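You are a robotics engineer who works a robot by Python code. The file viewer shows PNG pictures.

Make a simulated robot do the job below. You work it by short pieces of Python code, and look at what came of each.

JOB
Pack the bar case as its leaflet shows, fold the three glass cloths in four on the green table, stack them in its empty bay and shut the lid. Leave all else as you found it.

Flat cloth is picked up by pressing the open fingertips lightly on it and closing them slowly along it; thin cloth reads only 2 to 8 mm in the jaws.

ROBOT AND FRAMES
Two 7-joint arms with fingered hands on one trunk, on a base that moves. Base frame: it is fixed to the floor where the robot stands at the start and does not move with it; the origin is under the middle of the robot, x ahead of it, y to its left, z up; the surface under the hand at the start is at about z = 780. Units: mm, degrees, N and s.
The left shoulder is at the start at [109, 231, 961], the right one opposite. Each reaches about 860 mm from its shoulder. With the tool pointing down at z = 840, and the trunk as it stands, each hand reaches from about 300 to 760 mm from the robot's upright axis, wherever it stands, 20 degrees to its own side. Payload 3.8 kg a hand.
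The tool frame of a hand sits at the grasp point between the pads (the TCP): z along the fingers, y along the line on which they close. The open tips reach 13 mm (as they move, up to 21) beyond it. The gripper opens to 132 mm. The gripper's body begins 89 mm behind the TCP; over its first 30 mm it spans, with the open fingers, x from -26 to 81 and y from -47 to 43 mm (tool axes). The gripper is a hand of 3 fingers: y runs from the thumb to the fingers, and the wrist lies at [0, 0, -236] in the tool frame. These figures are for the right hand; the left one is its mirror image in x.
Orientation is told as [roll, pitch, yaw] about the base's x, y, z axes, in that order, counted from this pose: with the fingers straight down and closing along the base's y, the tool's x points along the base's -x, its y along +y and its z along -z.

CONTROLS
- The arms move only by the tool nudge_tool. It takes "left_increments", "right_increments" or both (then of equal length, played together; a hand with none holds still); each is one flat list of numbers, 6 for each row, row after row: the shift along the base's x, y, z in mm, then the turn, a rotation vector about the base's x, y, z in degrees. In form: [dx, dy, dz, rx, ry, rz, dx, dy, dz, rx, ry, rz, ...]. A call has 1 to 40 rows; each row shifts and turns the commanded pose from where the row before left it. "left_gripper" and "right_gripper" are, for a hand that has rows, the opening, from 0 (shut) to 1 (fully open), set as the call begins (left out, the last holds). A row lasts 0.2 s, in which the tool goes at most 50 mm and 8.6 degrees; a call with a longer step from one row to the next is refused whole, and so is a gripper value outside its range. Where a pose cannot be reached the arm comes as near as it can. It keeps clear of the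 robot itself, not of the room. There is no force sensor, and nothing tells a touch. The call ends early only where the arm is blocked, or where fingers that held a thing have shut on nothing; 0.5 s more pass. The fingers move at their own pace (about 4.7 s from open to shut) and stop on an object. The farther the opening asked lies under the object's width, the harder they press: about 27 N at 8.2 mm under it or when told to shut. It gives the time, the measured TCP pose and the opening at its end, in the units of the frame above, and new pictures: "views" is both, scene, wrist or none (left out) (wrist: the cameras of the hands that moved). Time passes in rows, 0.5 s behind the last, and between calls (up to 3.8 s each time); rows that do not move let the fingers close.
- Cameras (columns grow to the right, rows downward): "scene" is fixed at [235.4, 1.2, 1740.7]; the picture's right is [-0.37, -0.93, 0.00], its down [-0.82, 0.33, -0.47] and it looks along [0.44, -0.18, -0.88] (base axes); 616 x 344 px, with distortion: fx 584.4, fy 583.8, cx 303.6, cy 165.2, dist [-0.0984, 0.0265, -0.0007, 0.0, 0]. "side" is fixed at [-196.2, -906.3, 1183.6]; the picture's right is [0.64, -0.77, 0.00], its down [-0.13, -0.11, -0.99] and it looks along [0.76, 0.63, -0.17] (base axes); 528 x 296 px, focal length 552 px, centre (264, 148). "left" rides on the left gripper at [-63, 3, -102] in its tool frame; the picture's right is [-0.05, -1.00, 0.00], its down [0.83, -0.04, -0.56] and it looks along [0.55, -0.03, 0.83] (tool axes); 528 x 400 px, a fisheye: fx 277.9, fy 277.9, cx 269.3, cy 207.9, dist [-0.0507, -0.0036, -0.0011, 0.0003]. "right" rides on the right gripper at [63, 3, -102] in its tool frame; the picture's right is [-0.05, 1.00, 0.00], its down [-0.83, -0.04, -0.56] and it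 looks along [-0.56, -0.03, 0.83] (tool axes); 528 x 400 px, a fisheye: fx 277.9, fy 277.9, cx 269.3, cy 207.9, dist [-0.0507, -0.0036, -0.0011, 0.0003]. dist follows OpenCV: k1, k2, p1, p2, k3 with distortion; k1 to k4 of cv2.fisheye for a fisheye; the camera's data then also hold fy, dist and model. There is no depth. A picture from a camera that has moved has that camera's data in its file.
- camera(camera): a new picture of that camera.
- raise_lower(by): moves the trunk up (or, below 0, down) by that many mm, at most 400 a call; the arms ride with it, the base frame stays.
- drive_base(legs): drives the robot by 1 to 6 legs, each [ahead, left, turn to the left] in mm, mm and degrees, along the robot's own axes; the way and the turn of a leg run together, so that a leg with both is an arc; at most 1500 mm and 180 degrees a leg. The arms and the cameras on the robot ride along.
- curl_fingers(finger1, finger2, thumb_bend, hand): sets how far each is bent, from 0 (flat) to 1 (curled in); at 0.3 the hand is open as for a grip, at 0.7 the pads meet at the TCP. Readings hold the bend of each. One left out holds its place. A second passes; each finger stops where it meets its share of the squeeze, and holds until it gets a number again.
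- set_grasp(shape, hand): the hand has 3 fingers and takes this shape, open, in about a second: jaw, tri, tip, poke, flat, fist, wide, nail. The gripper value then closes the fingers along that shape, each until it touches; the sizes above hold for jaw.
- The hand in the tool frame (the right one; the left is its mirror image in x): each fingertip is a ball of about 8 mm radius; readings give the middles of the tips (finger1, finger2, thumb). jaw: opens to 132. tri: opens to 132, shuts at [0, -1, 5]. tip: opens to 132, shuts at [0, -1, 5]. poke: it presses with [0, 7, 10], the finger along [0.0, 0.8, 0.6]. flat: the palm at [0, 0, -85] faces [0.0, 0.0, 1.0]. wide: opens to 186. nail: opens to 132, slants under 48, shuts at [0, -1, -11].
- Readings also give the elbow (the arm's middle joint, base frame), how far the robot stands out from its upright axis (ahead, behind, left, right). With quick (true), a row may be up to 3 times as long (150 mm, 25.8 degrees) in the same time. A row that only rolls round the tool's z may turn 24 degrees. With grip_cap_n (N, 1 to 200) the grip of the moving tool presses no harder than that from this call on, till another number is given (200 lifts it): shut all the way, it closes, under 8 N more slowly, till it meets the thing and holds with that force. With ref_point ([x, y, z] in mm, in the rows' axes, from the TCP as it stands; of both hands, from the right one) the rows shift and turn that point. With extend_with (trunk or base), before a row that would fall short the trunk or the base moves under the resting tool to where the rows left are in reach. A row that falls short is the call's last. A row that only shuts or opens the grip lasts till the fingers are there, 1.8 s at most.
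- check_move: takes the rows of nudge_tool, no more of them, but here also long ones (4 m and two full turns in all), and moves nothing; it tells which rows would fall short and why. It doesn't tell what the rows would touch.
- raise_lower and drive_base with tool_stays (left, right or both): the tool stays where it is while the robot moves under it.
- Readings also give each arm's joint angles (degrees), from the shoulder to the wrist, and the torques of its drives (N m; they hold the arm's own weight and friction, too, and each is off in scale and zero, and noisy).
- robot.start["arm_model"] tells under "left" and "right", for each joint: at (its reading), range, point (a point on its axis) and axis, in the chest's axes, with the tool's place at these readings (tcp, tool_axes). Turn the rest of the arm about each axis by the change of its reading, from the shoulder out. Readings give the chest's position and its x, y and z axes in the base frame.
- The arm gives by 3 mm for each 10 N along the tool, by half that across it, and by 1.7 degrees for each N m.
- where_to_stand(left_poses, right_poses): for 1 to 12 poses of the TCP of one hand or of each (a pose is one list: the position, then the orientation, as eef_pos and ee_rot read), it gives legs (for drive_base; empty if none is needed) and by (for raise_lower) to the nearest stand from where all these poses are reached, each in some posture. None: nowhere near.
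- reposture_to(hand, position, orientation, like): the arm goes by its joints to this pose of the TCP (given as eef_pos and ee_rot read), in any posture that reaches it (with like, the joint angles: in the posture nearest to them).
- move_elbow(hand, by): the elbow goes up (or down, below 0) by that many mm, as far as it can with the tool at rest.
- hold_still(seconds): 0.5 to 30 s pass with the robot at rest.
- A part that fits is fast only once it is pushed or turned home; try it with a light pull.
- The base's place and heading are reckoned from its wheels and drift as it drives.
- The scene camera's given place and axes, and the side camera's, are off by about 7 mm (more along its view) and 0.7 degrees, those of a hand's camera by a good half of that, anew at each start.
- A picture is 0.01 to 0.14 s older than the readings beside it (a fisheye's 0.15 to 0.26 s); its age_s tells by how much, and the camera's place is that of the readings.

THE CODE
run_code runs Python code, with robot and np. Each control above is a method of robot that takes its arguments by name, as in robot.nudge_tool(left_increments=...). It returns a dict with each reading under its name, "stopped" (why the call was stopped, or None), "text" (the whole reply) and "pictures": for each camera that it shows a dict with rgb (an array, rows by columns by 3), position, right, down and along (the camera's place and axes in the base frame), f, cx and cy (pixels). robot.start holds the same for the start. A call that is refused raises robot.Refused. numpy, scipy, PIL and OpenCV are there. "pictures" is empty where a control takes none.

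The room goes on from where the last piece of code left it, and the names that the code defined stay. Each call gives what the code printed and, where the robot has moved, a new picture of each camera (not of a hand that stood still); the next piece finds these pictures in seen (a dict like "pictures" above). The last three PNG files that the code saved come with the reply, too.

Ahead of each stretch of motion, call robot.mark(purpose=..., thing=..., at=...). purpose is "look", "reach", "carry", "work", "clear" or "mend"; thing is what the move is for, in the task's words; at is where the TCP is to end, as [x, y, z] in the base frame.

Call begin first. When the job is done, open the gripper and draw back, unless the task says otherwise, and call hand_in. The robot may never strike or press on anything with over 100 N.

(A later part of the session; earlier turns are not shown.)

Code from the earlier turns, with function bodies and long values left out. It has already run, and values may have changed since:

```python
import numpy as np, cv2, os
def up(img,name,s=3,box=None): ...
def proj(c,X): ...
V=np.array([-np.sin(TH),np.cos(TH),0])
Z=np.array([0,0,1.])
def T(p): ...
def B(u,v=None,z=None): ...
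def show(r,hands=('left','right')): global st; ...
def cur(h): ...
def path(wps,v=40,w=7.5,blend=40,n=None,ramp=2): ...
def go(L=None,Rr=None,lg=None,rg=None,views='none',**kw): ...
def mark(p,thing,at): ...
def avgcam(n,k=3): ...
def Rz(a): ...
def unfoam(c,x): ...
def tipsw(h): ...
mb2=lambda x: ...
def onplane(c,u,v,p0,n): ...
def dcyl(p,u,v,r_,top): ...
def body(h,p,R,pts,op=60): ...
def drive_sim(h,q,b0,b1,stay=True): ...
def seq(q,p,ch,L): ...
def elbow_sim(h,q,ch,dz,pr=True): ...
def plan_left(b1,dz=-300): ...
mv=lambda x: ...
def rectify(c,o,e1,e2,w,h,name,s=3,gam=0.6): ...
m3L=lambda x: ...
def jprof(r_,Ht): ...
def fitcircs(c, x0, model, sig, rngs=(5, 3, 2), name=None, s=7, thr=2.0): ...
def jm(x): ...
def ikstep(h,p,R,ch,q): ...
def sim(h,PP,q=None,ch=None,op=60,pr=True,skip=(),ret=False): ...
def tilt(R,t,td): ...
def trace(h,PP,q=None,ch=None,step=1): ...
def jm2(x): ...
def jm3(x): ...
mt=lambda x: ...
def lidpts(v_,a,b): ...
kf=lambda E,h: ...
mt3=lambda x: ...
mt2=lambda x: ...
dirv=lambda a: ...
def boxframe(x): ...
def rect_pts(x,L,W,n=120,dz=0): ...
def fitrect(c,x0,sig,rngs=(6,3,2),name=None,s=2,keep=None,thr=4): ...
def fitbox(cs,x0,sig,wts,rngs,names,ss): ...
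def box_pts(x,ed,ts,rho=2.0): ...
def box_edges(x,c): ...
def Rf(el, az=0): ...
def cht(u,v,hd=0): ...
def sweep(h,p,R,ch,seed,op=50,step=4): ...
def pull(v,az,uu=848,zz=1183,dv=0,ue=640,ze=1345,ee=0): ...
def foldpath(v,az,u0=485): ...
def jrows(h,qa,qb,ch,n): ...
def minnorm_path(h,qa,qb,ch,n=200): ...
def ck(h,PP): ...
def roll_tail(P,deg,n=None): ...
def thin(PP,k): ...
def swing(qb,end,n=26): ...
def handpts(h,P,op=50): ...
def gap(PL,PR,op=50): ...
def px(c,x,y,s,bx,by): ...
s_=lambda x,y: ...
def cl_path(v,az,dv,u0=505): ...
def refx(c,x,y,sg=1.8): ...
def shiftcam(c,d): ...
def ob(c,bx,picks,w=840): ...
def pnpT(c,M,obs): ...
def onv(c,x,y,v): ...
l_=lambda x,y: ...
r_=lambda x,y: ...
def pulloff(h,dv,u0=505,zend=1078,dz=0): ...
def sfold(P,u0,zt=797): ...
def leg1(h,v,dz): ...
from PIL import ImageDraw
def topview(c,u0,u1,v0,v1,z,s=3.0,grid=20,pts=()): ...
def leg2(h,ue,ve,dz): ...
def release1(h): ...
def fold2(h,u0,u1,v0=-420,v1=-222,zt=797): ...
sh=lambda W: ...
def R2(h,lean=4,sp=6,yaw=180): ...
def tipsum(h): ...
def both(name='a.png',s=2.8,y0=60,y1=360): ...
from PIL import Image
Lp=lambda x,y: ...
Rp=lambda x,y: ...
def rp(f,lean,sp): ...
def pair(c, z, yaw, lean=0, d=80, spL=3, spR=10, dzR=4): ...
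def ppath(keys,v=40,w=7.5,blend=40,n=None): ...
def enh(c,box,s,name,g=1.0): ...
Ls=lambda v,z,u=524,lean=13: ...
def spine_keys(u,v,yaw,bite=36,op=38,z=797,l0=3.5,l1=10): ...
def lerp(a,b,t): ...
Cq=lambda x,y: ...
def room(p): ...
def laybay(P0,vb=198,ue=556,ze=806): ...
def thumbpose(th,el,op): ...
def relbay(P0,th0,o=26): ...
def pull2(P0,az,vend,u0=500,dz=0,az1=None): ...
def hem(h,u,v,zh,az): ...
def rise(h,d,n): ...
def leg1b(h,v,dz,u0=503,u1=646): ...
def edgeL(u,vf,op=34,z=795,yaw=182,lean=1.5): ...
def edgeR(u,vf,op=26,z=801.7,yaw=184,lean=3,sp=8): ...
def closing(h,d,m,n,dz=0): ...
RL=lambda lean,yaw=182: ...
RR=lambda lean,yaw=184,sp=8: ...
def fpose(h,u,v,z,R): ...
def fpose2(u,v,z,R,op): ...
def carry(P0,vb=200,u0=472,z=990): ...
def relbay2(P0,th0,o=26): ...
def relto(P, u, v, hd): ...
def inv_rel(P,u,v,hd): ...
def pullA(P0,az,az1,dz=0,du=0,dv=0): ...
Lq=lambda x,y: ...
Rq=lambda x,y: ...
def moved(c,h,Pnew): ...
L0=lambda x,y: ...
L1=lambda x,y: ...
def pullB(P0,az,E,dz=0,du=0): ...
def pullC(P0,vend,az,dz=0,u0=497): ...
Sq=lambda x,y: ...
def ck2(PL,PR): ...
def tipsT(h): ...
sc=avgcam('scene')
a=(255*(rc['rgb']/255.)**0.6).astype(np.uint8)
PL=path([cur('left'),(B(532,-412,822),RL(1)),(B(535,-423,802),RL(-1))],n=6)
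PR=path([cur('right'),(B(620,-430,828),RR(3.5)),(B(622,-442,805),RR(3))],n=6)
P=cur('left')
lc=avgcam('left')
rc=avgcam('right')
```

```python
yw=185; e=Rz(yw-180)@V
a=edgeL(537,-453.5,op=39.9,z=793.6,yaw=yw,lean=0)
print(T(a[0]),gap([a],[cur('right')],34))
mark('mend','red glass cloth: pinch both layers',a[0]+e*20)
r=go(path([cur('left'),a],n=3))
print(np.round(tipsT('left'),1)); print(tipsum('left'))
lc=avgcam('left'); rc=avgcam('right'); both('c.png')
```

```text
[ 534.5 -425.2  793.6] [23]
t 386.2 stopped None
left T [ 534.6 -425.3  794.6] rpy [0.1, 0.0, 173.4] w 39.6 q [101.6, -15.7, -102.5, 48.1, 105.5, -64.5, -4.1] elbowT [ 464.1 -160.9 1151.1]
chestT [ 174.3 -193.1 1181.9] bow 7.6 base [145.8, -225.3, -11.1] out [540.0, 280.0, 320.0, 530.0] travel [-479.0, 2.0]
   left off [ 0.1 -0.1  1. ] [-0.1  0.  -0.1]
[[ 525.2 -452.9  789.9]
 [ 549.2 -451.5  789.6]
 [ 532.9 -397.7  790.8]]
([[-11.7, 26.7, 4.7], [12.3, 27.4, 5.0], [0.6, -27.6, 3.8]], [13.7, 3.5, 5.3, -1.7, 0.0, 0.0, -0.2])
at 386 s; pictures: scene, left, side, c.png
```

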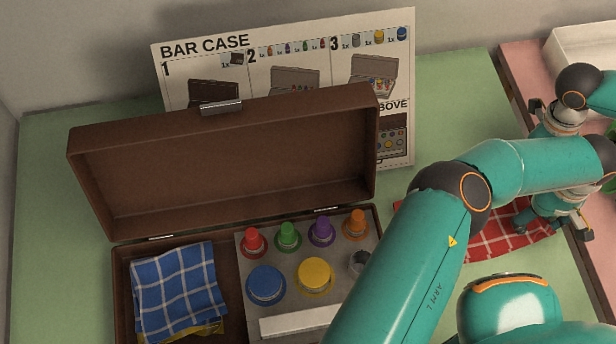

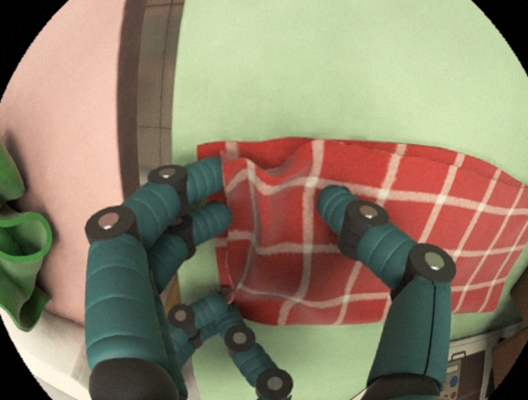

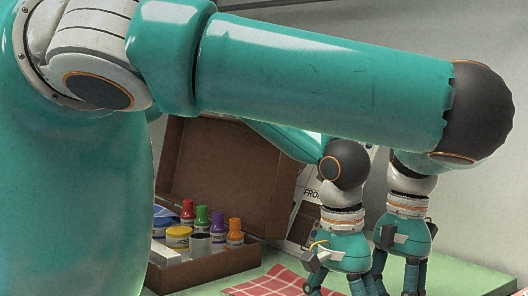

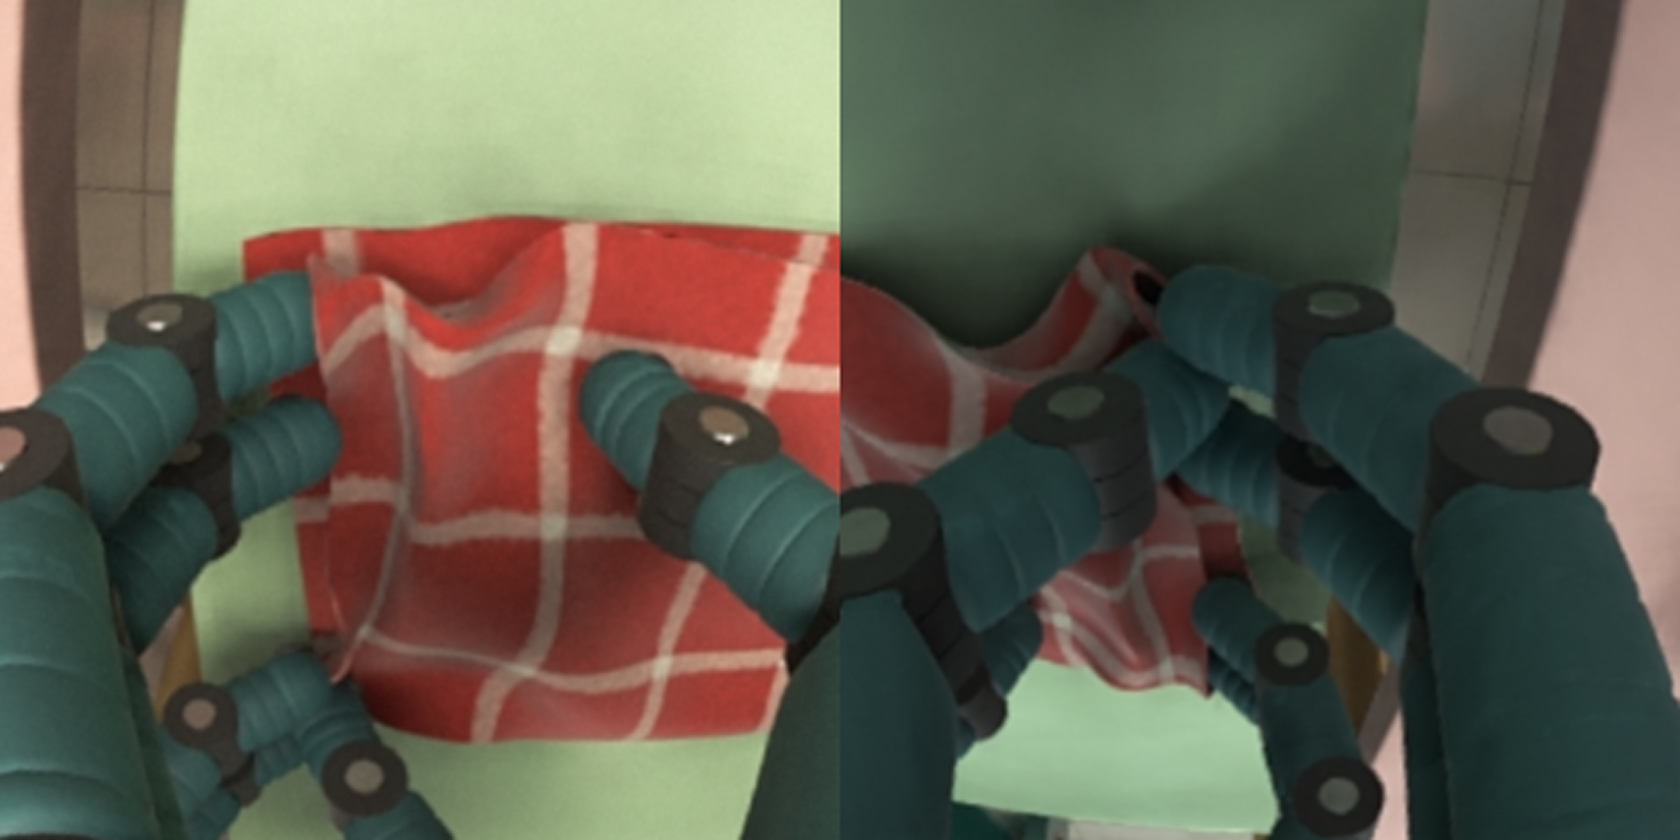

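```python
P=cur('left'); b=(P[0]+e*19.5-Z*0.2,RL(-4,yw))
PL=[P]+[lerp(P,b,min(1,i/7)) for i in range(1,11)]
PR=closing('right',V*15,7,10)
print(gap(PL,PR,20))
r=go(PL,PR,lg=0,grip_cap_n=22)
print(tipsum('left')); print(tipsum('right'))
lc=avgcam('left'); rc=avgcam('right'); both('c.png')
```

```text
[24 25 27 28 30 32 33 35 35 35 35]
t 392.5 stopped None
left T [ 532.7 -406.3  796.1] rpy [3.9, 0.0, 173.6] w 0.0 q [103.3, -7.8, -104.3, 62.4, 103.6, -56.9, 2.3] elbowT [ 489.5 -129.2 1171. ]
right T [ 623.6 -426.8  806. ] rpy [-3.1, -7.8, 172.8] w 0.0 q [67.5, 58.2, -73.4, 94.1, 86.5, -77.8, 135.1] elbowT [ 454.9 -640.3 1124.8]
chestT [ 174.1 -193.4 1181.9] bow 7.6 base [145.8, -225.4, -11.1] out [540.0, 280.0, 320.0, 520.0] travel [-479.0, 2.0]
   left off [-0.2 -0.4  1.7] [ 0.1 -0.   0.1]
   right off [-0.7  0.1 -0.2] [0.  0.1 0.1]
([[-12.1, 4.4, 6.5], [11.6, 5.7, 6.7], [-0.2, -8.5, 4.8]], [13.1, 3.6, 4.8, -0.6, 0.1, -0.0, -0.1])
([[11.4, 2.7, 6.2], [-11.7, 2.7, 5.2], [0.2, -3.4, 4.9]], [17.8, 7.5, 6.1, 1.1, -0.2, 0.1, 0.0])
at 393 s; pictures: scene, right, left, side, c.png
```

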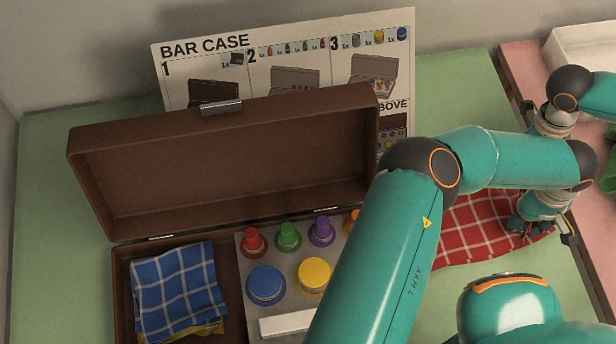

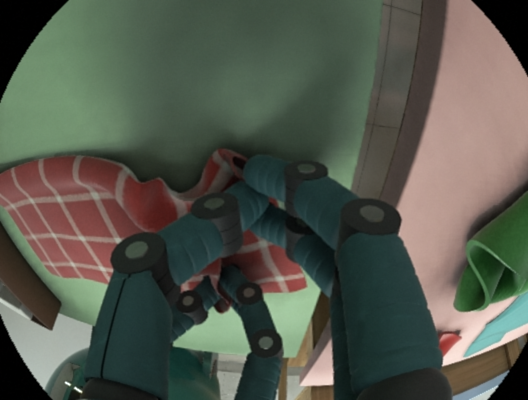

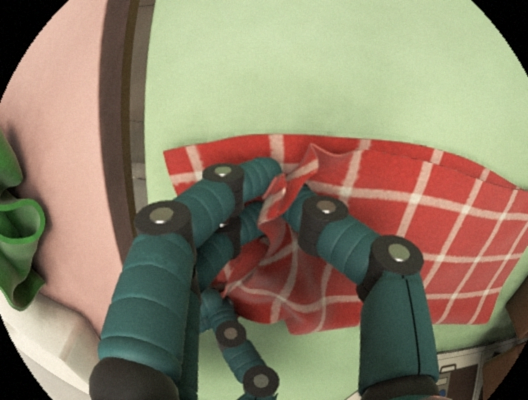

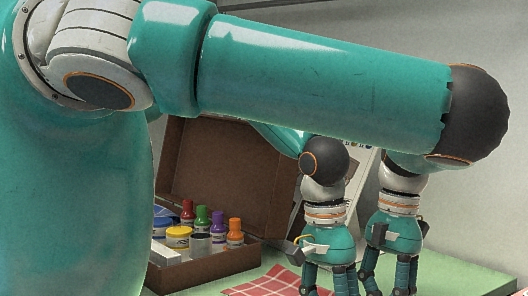

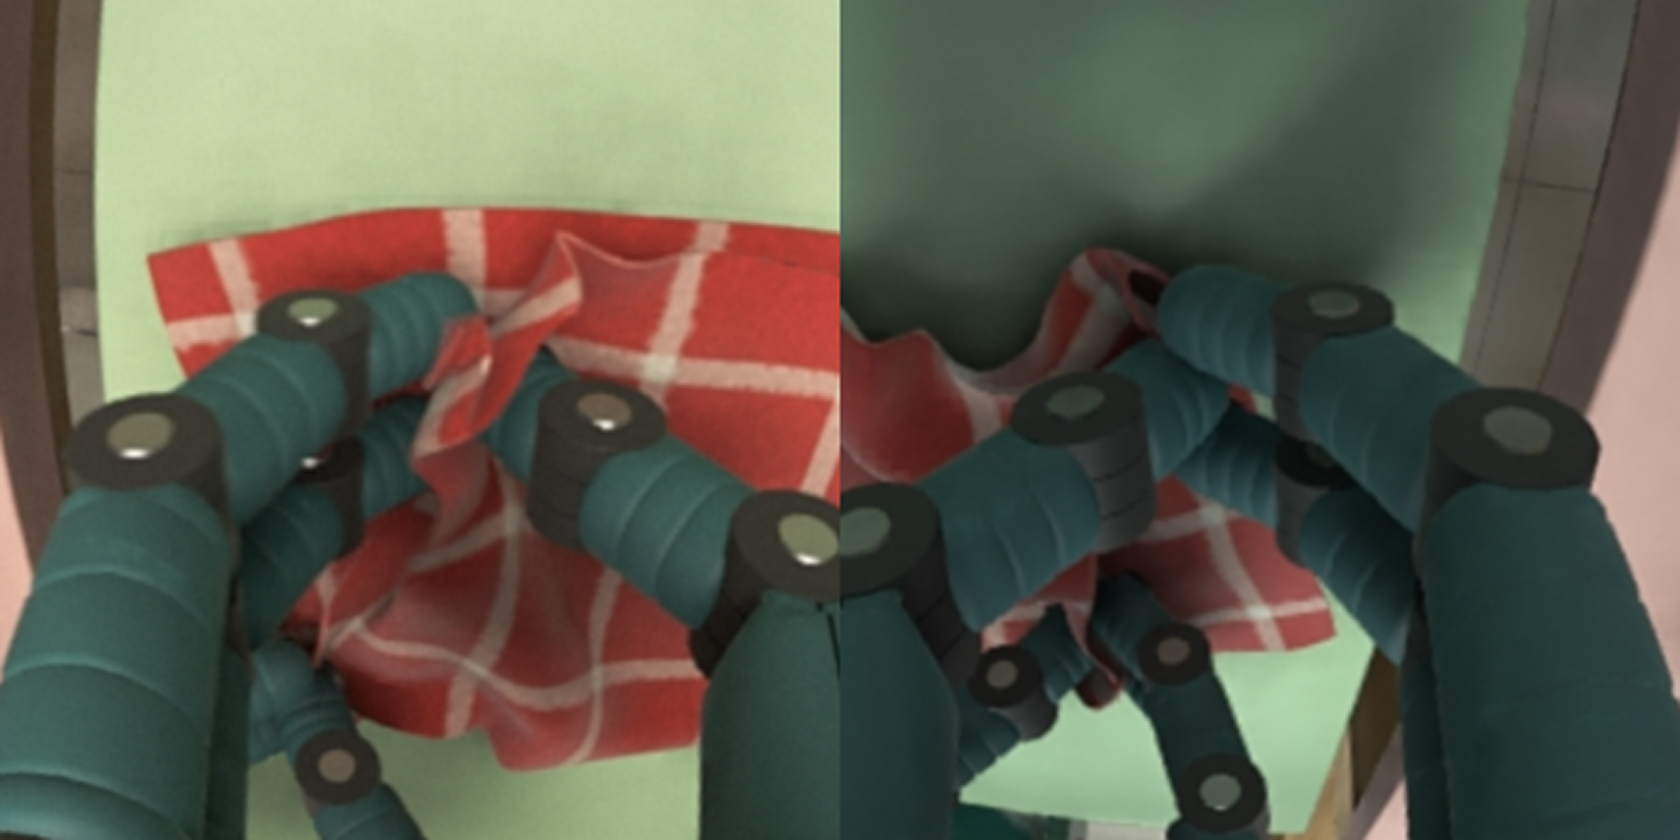

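```python
mark('mend','red glass cloth: bare the lower edge and reopen',B(535,-422,803))
P=cur('left')
r=go(path([P,(B(532,-401,802),RL(-2,yw)),(B(532,-394,804),RL(0,yw))],n=3))
P=cur('left'); b=edgeL(538,-453,op=46,z=803,yaw=yw,lean=1.2)
PL=[P]+[lerp(P,b,min(1,i/8)) for i in range(1,10)]
r=go(PL,lg=0.35)
print(np.round(tipsT('left'),1)); print(tipsum('left')); print(tipsum('right'))
lc=avgcam('left'); rc=avgcam('right'); both('c.png')
topview(lc,470,660,-490,-330,784,s=5,pts=[t[:2] for t in tipsT('left')]).save('a.png')
```

```text
t 393.7 stopped None
left T [ 533.4 -394.2  801.5] rpy [0.4, 0.2, 172.9] w 0.0 q [104.2, -7.8, -104.1, 62.2, 104.4, -60.6, 1.3] elbowT [ 488.7 -130.5 1175. ]
chestT [ 174.4 -193.2 1181.9] bow 7.6 base [145.8, -225.3, -11.1] out [540.0, 280.0, 320.0, 520.0] travel [-479.0, 2.0]
   left off [ 1.4 -0.2 -2.5] [-0.4 -0.2 -0.6]
t 395.6 stopped None
left T [ 533.7 -421.1  803.1] rpy [-1.2, 0.0, 173.7] w 47.2 q [103.0, -15.1, -102.2, 49.3, 106.2, -66.1, -3.3] elbowT [ 465.3 -160.4 1158. ]
chestT [ 174.3 -193.2 1181.9] bow 7.6 base [145.8, -225.3, -11.1] out [540.0, 280.0, 320.0, 520.0] travel [-479.0, 2.0]
   left off [-1.6  0.6  0.1] [-0.  -0.   0.2]
[[ 524.4 -453.   797.3]
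 [ 548.8 -450.9  797.4]
 [ 531.1 -387.8  799.6]]
([[-12.1, 31.1, 5.1], [12.4, 31.2, 5.0], [0.5, -33.3, 4.2]], [14.0, 4.1, 5.3, -1.7, -0.0, -0.0, -0.2])
([[11.4, 2.7, 6.2], [-11.7, 2.7, 5.2], [0.2, -3.4, 4.9]], [17.4, 6.8, 6.0, 1.1, 0.1, 0.0, -0.0])
at 396 s; pictures: scene, left, side, c.png, a.png
```

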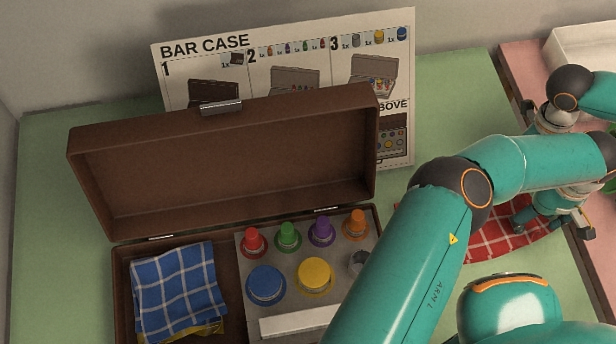

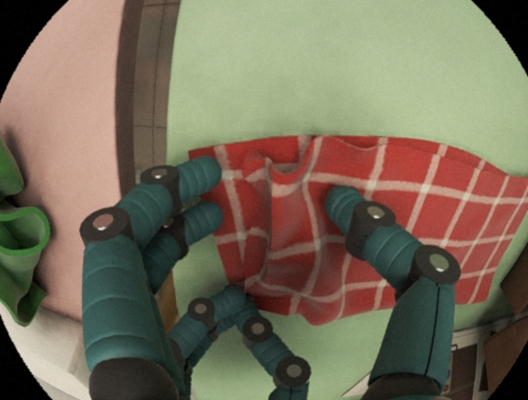

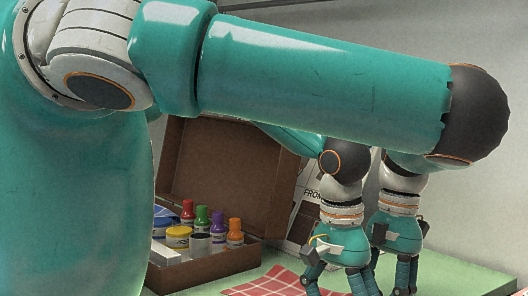

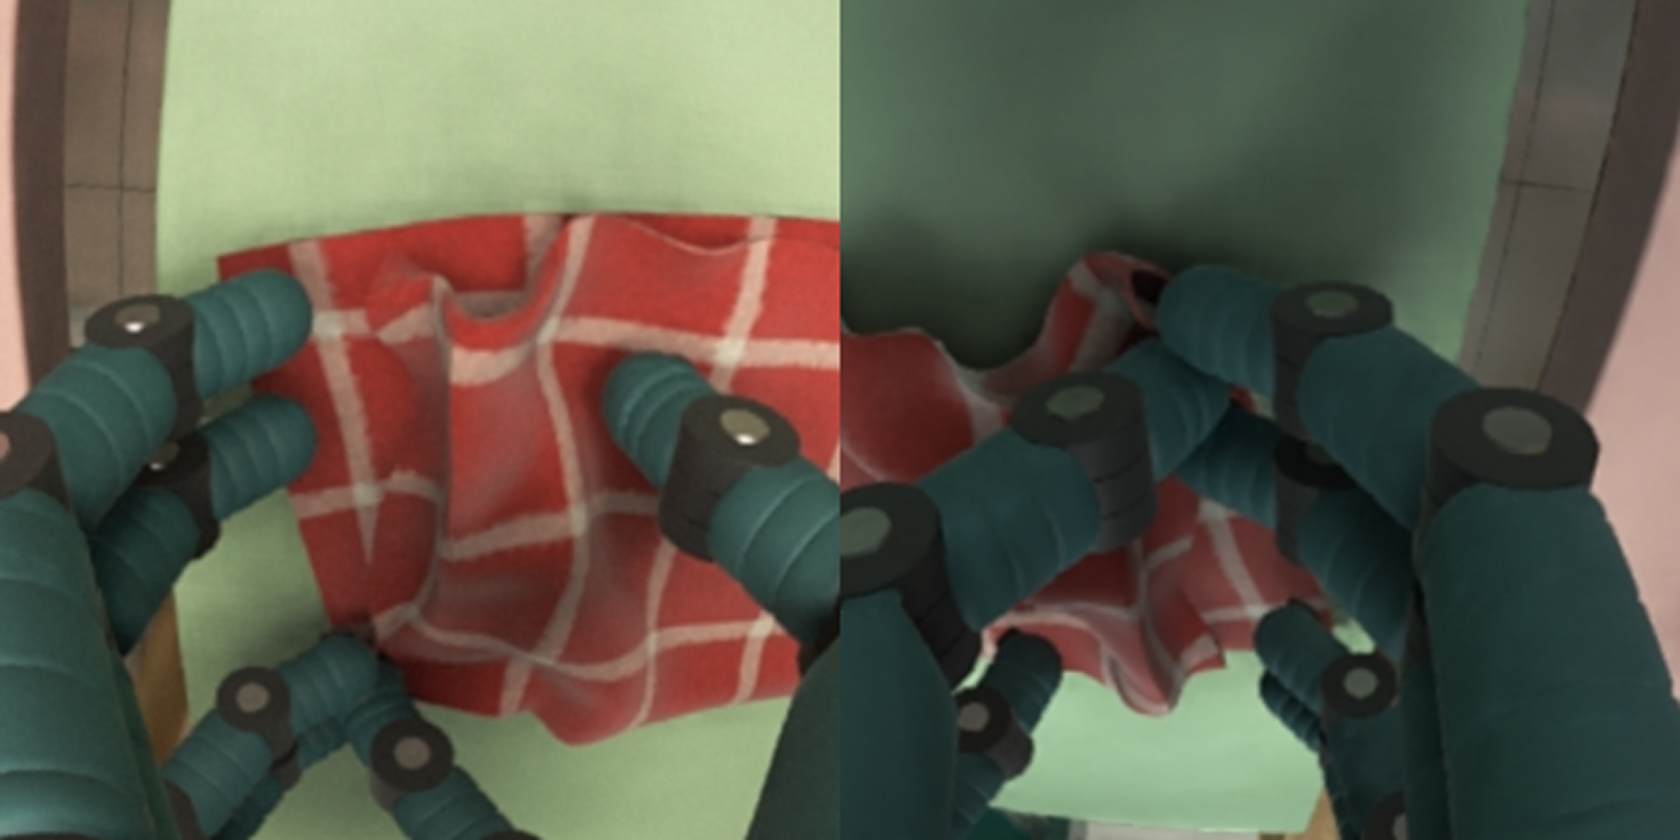

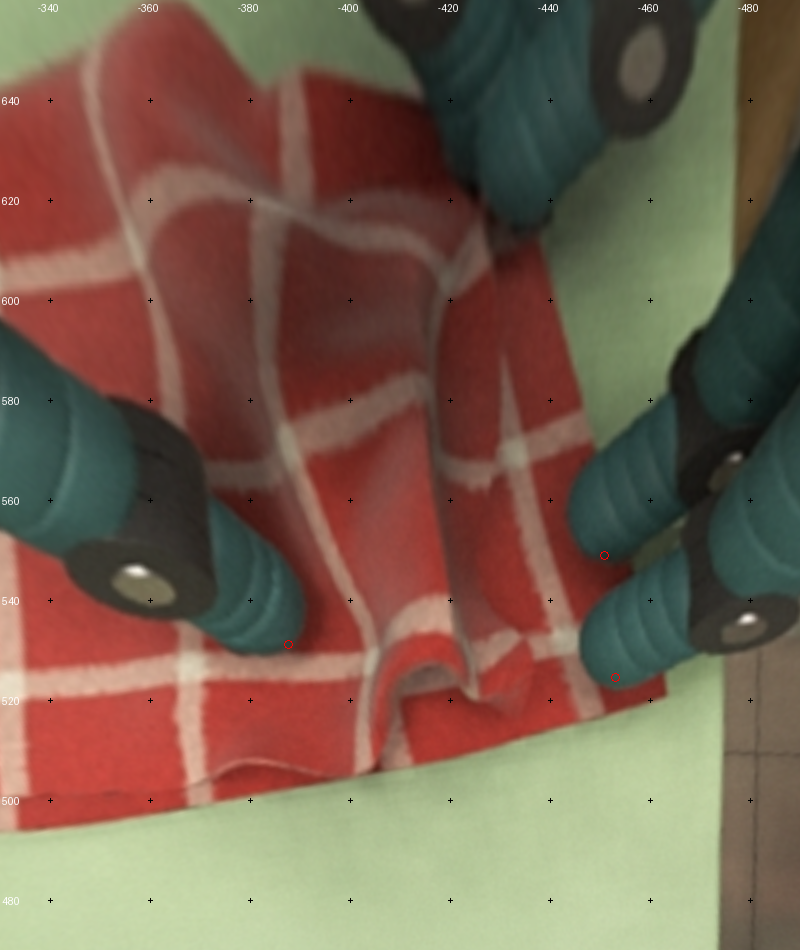

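```python
yw=188; e=Rz(yw-180)@V
a=edgeL(541.5,-451.5,op=47.2,z=794.8,yaw=yw,lean=1.2)
print(T(a[0]),gap([a],[cur('right')],40))
mark('mend','red glass cloth: pinch both layers',a[0]+e*23)
r=go(path([cur('left'),a],n=3))
print(np.round(tipsT('left'),1)); print(tipsum('left'))
r=go(closing('left',e*10,3.5,4,-0.4),lg=0.21)
print(np.round(tipsT('left'),1)); print(tipsum('left'))
lc=avgcam('left'); rc=avgcam('right'); both('c.png')
topview(lc,470,660,-490,-330,784,s=5,pts=[t[:2] for t in tipsT('left')]).save('a.png')
```

```text
[ 537.  -419.7  794.8] [15]
t 396.6 stopped None
left T [ 537.3 -419.3  795.3] rpy [-1.3, -0.3, 176.7] w 47.2 q [101.6, -15.8, -102.6, 47.0, 106.2, -66.1, -2.0] elbowT [ 463.3 -160.9 1151. ]
chestT [ 174.3 -193.2 1181.9] bow 7.6 base [145.8, -225.3, -11.1] out [540.0, 280.0, 320.0, 520.0] travel [-479.0, 2.0]
   left off [0.2 0.4 0.5] [0.1 0.3 0.2]
[[ 529.7 -451.7  789.6]
 [ 554.  -448.3  789.5]
 [ 533.  -386.2  791.9]]
([[-12.1, 31.1, 5.1], [12.4, 31.2, 5.0], [0.5, -33.3, 4.2]], [14.4, 4.4, 4.8, -1.3, -0.0, -0.1, -0.2])
t 397.9 stopped None
left T [ 535.5 -409.7  794.6] rpy [-1.3, -0.3, 176.7] w 21.4 q [102.0, -13.3, -103.0, 51.8, 105.4, -65.0, 0.2] elbowT [ 472.4 -150.7 1156. ]
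chestT [ 174.4 -193.2 1181.9] bow 7.6 base [145.8, -225.3, -11.1] out [540.0, 280.0, 320.0, 520.0] travel [-479.0, 2.0]
   left off [-0.4 -0.3 -0.3] [0. 0. 0.]
[[ 525.4 -423.2  792.8]
 [ 549.  -422.3  792.7]
 [ 535.5 -401.6  795.8]]
([[-11.9, 12.0, 1.6], [11.5, 14.5, 1.5], [1.1, -8.0, -1.0]], [14.3, 3.5, 5.6, -1.9, 0.0, -0.1, -0.2])
at 398 s; pictures: scene, left, side, c.png, a.png
```

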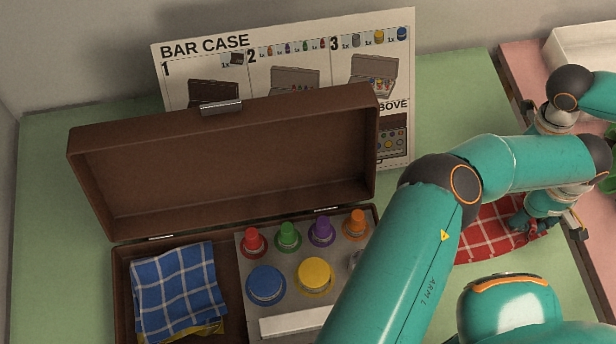

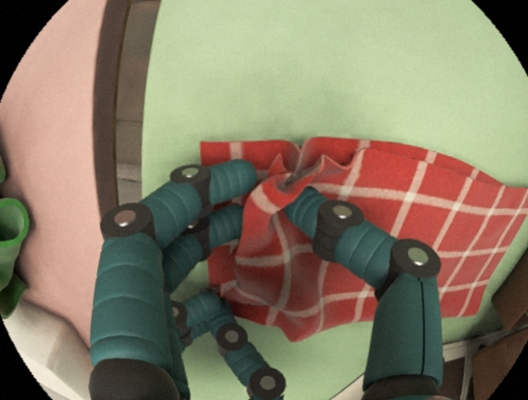

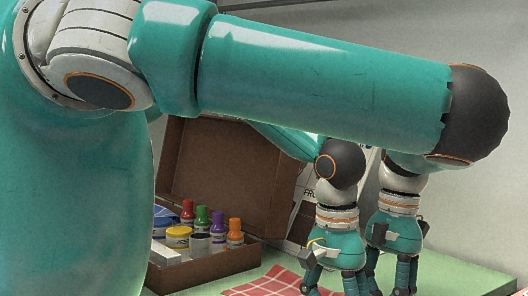

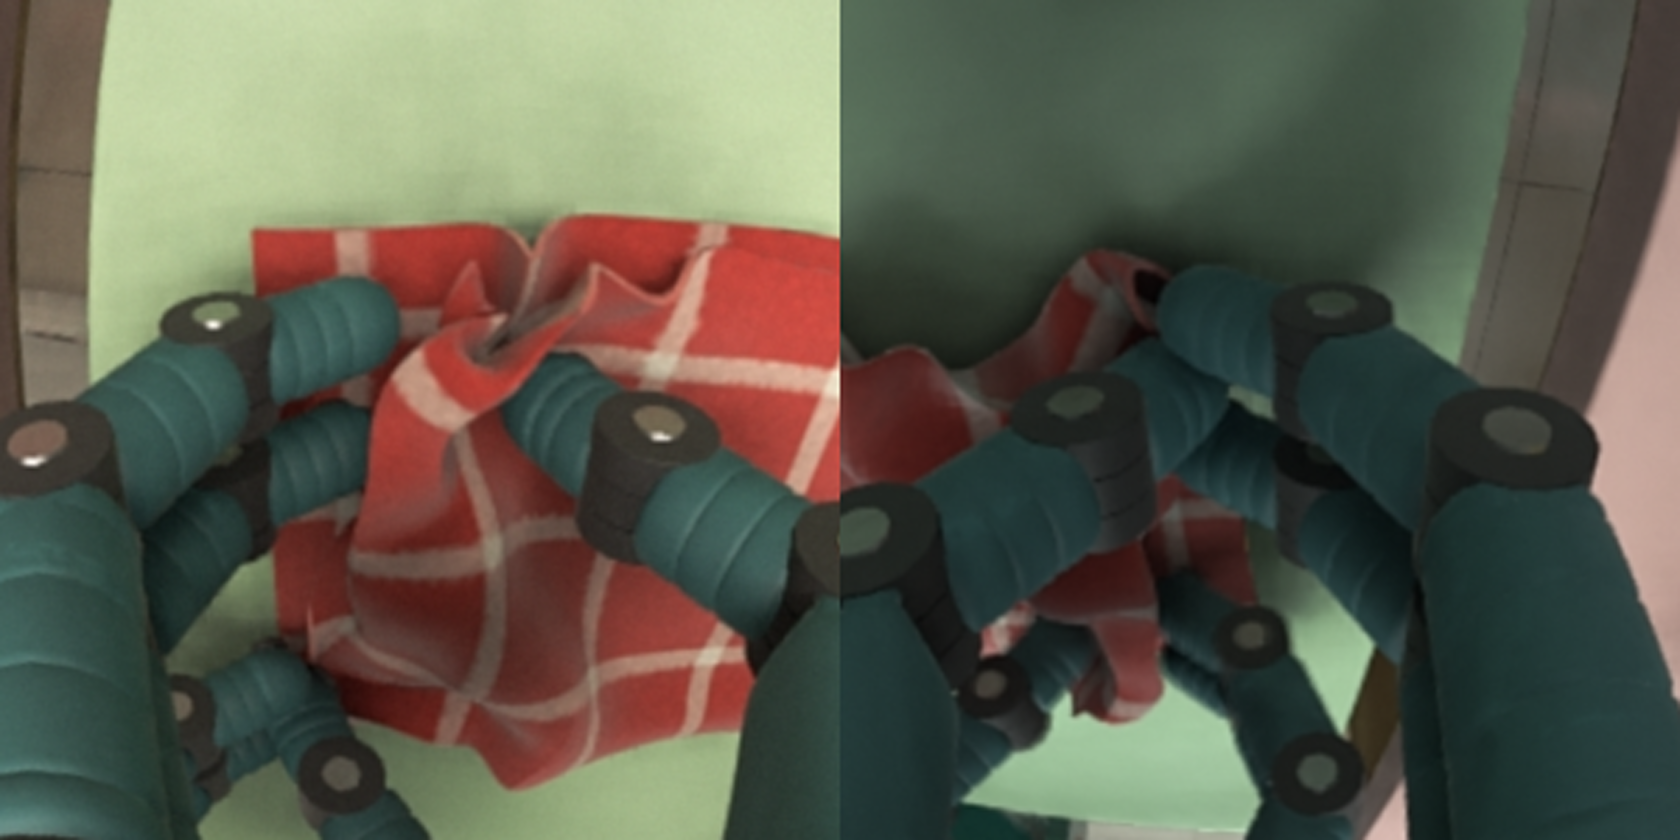

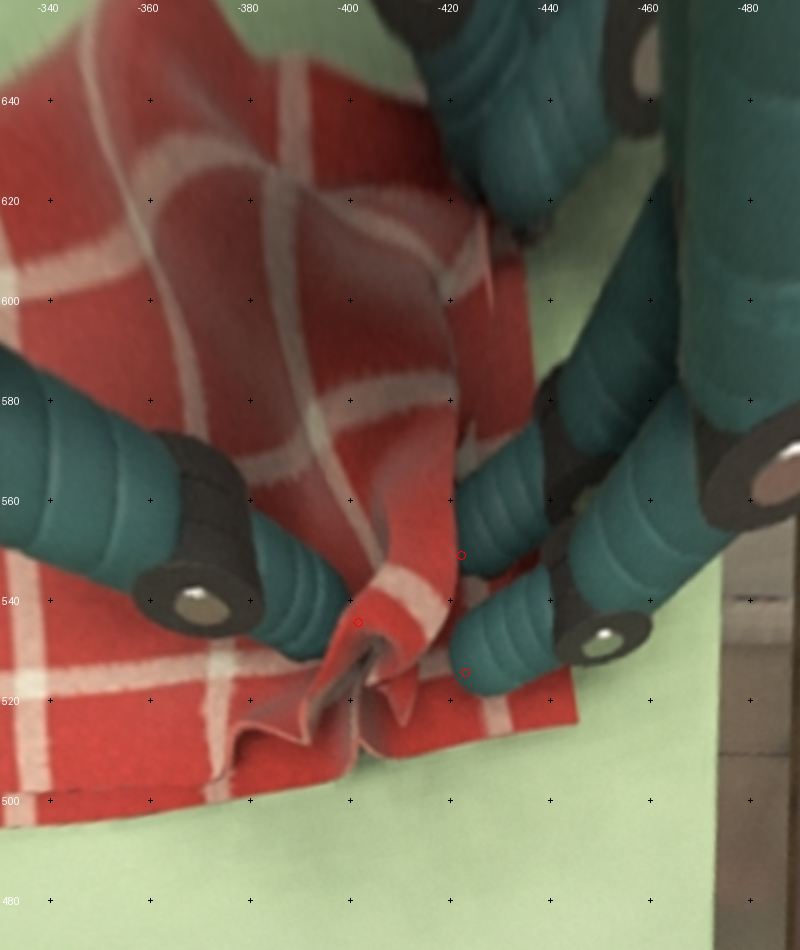

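```python
r=robot.camera(camera='left'); print([k for k in r.keys()])
if 'left_fingertips' not in r: r=robot.hold_still(seconds=0.5)
show(r,['left']); print(np.round(tipsT('left'),1)); print(tipsum('left'))
lc=avgcam('left',4); rc=avgcam('right'); 
p,R=cur('left'); q_=proj(lc,np.array(tipsw('left')))
im=Image.fromarray(cv2.resize(lc['rgb'][120:270,180:360],None,fx=6,fy=6,interpolation=cv2.INTER_CUBIC)); d=ImageDraw.Draw(im)
for x,y in q_: x=(x-180+.5)*6; y=(y-120+.5)*6; d.ellipse([x-5,y-5,x+5,y+5],outline=(255,255,0))
im.save('a.png')
```

```text
['stopped', 'text', 'taken', 'pictures']
t 398.4 stopped None
left T [ 535.5 -409.9  794.7] rpy [-1.3, -0.3, 176.7] w 15.5 q [102.0, -13.4, -102.9, 51.7, 105.4, -65.0, 0.2] elbowT [ 472.4 -150.7 1156. ]
chestT [ 174.4 -193.2 1181.9] bow 7.6 base [145.8, -225.3, -11.1] out [540.0, 280.0, 320.0, 520.0] travel [-479.0, 2.0]
[[ 525.2 -425.3  790.7]
 [ 549.7 -422.9  790.2]
 [ 533.9 -396.7  792.3]]
([[-12.3, 13.9, 3.8], [12.3, 15.0, 4.1], [0.3, -13.2, 2.7]], [14.8, 3.6, 5.6, -1.8, -0.0, -0.1, -0.2])
at 398 s; pictures: scene, left, side, a.png
```

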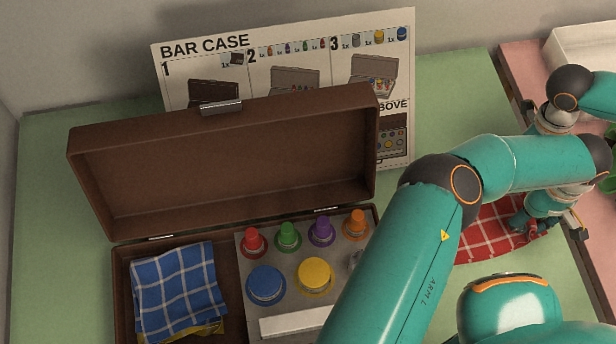

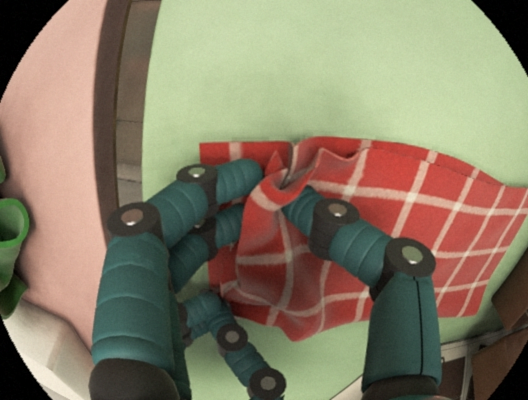

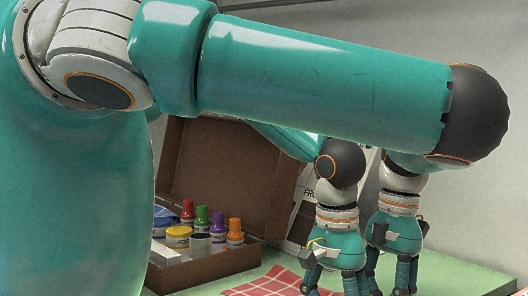

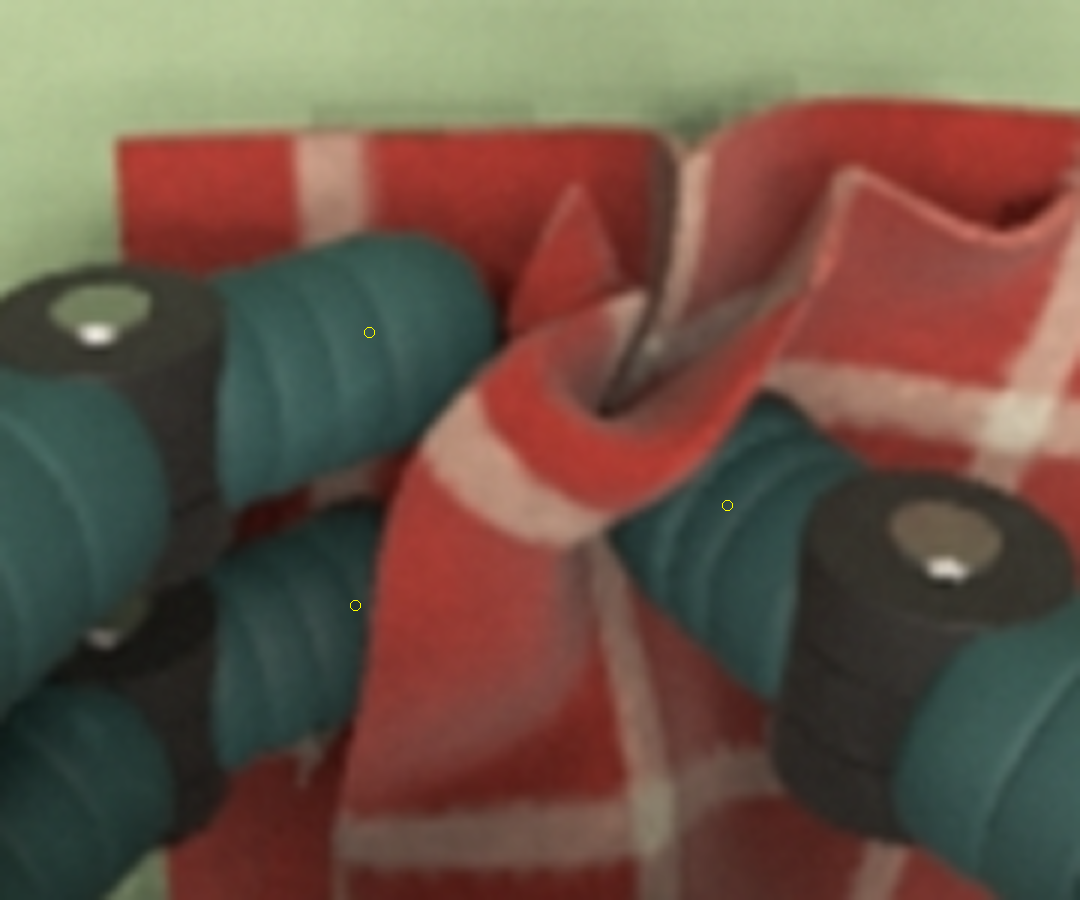

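```python
P=cur('left'); b=(P[0]+e*5-Z*0.6,RL(-1,yw))
r=go([P]+[lerp(P,b,min(1,i/2)) for i in range(1,6)],lg=0,grip_cap_n=22)
print(np.round(tipsT('left'),1)); print(tipsum('left'))
lc=avgcam('left'); rc=avgcam('right'); both('c.png')
```

```text
t 399.7 stopped None
left T [ 535.2 -404.8  794.2] rpy [0.8, 0.2, 176.6] w 7.6 q [103.1, -10.6, -104.6, 57.5, 105.3, -60.6, 2.9] elbowT [ 480.8 -141.1 1166.1]
chestT [ 174.  -193.2 1182.2] bow 7.5 base [145.8, -225.3, -11.1] out [540.0, 280.0, 320.0, 520.0] travel [-479.0, 2.0]
   left off [0.4 0.1 0.1] [ 0.2 -0.2  0.1]
[[ 524.5 -415.4  790.2]
 [ 548.1 -412.8  791.3]
 [ 533.7 -399.5  792.5]]
([[-12.0, 8.9, 4.1], [11.7, 9.7, 3.1], [-0.7, -5.5, 1.6]], [14.3, 3.2, 5.8, -1.2, 0.3, -0.3, -0.2])
at 400 s; pictures: scene, left, side, c.png
```

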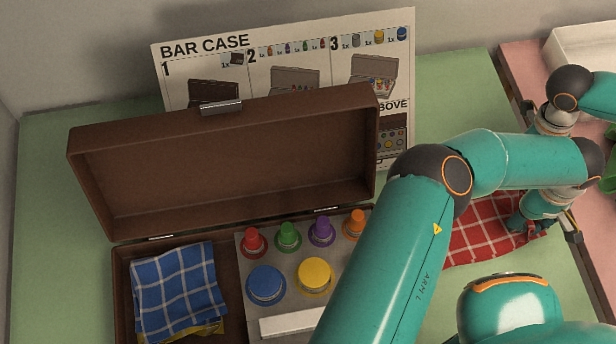

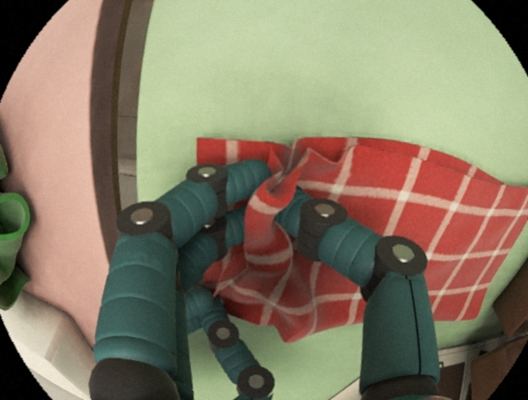

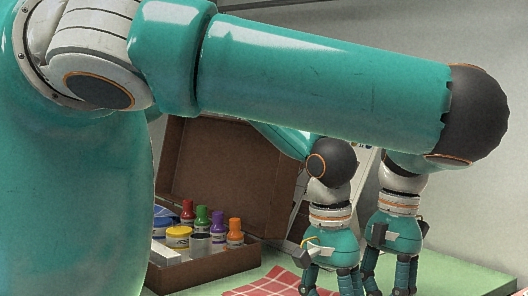

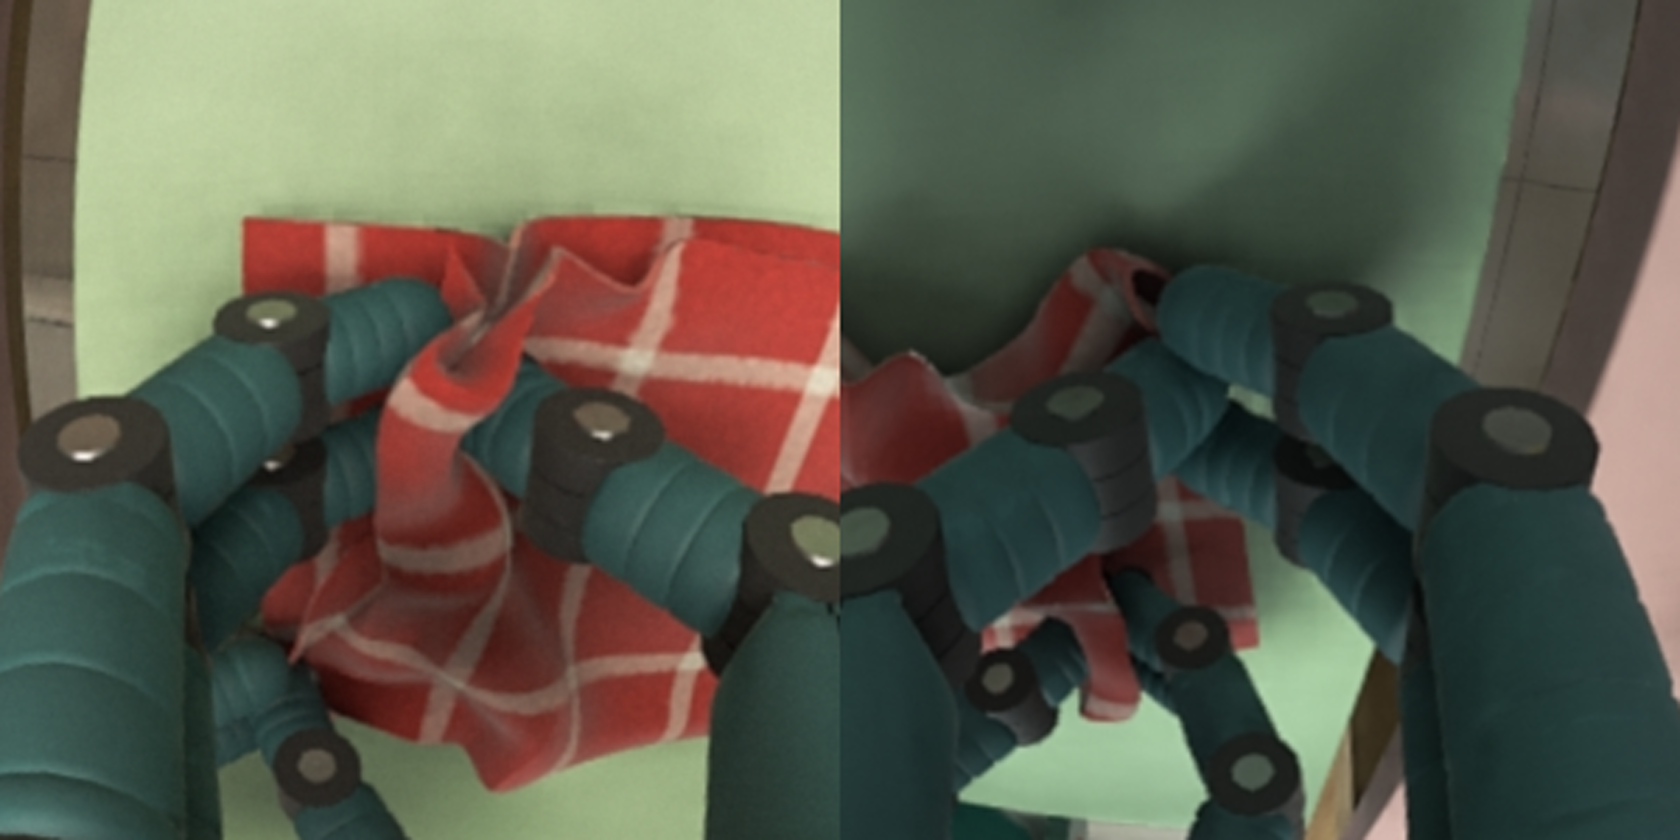

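```python
mark('work','fold the red glass cloth a second time',B(516,-262,824))
PL=path([cur('left'),(B(534,-402,815),RL(0.5,187)),(B(531,-395,832),RL(2,186))],n=5)
PR=path([cur('right'),(B(623,-423,824),RR(3.5)),(B(622,-415,840),RR(4))],n=5)
print(gap(PL,PR,0))
r=go(PL,PR)
print(tipsum('left')); print(tipsum('right'))
lc=avgcam('left'); rc=avgcam('right'); both('c.png'); sc=avgcam('scene'); up(sc['rgb'],'b.png',7,(430,160,600,280))
```

```text
[29 29 28 27 26 26]
t 401.2 stopped None
left T [ 531.8 -395.   832.2] rpy [-2.0, 0.0, 174.2] w 7.3 q [107.1, -7.7, -101.4, 61.9, 106.6, -65.7, 2.1] elbowT [ 486.7 -134.7 1192.1]
right T [ 621.5 -415.6  840.1] rpy [-3.8, -8.3, 173.4] w 0.0 q [69.9, 59.2, -71.5, 96.8, 89.3, -81.1, 136.4] elbowT [ 457.3 -641.7 1139. ]
chestT [ 174.1 -193.2 1182.2] bow 7.5 base [145.8, -225.3, -11.1] out [540.0, 280.0, 320.0, 520.0] travel [-479.0, 2.0]
   left off [ 0.8 -0.   0.2] [ 0.  -0.  -0.3]
   right off [-0.5 -0.6  0.1] [-0.2  0.3  0.4]
([[-12.0, 8.9, 4.1], [11.7, 9.7, 3.1], [-0.7, -5.5, 1.6]], [14.6, 3.7, 6.4, -0.9, 0.6, -0.5, -0.2])
([[11.4, 2.7, 6.2], [-11.7, 2.7, 5.2], [0.2, -3.4, 4.9]], [18.8, 7.4, 6.6, -0.3, -0.6, 0.1, 0.0])
at 401 s; pictures: scene, right, left, side, c.png, b.png
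```

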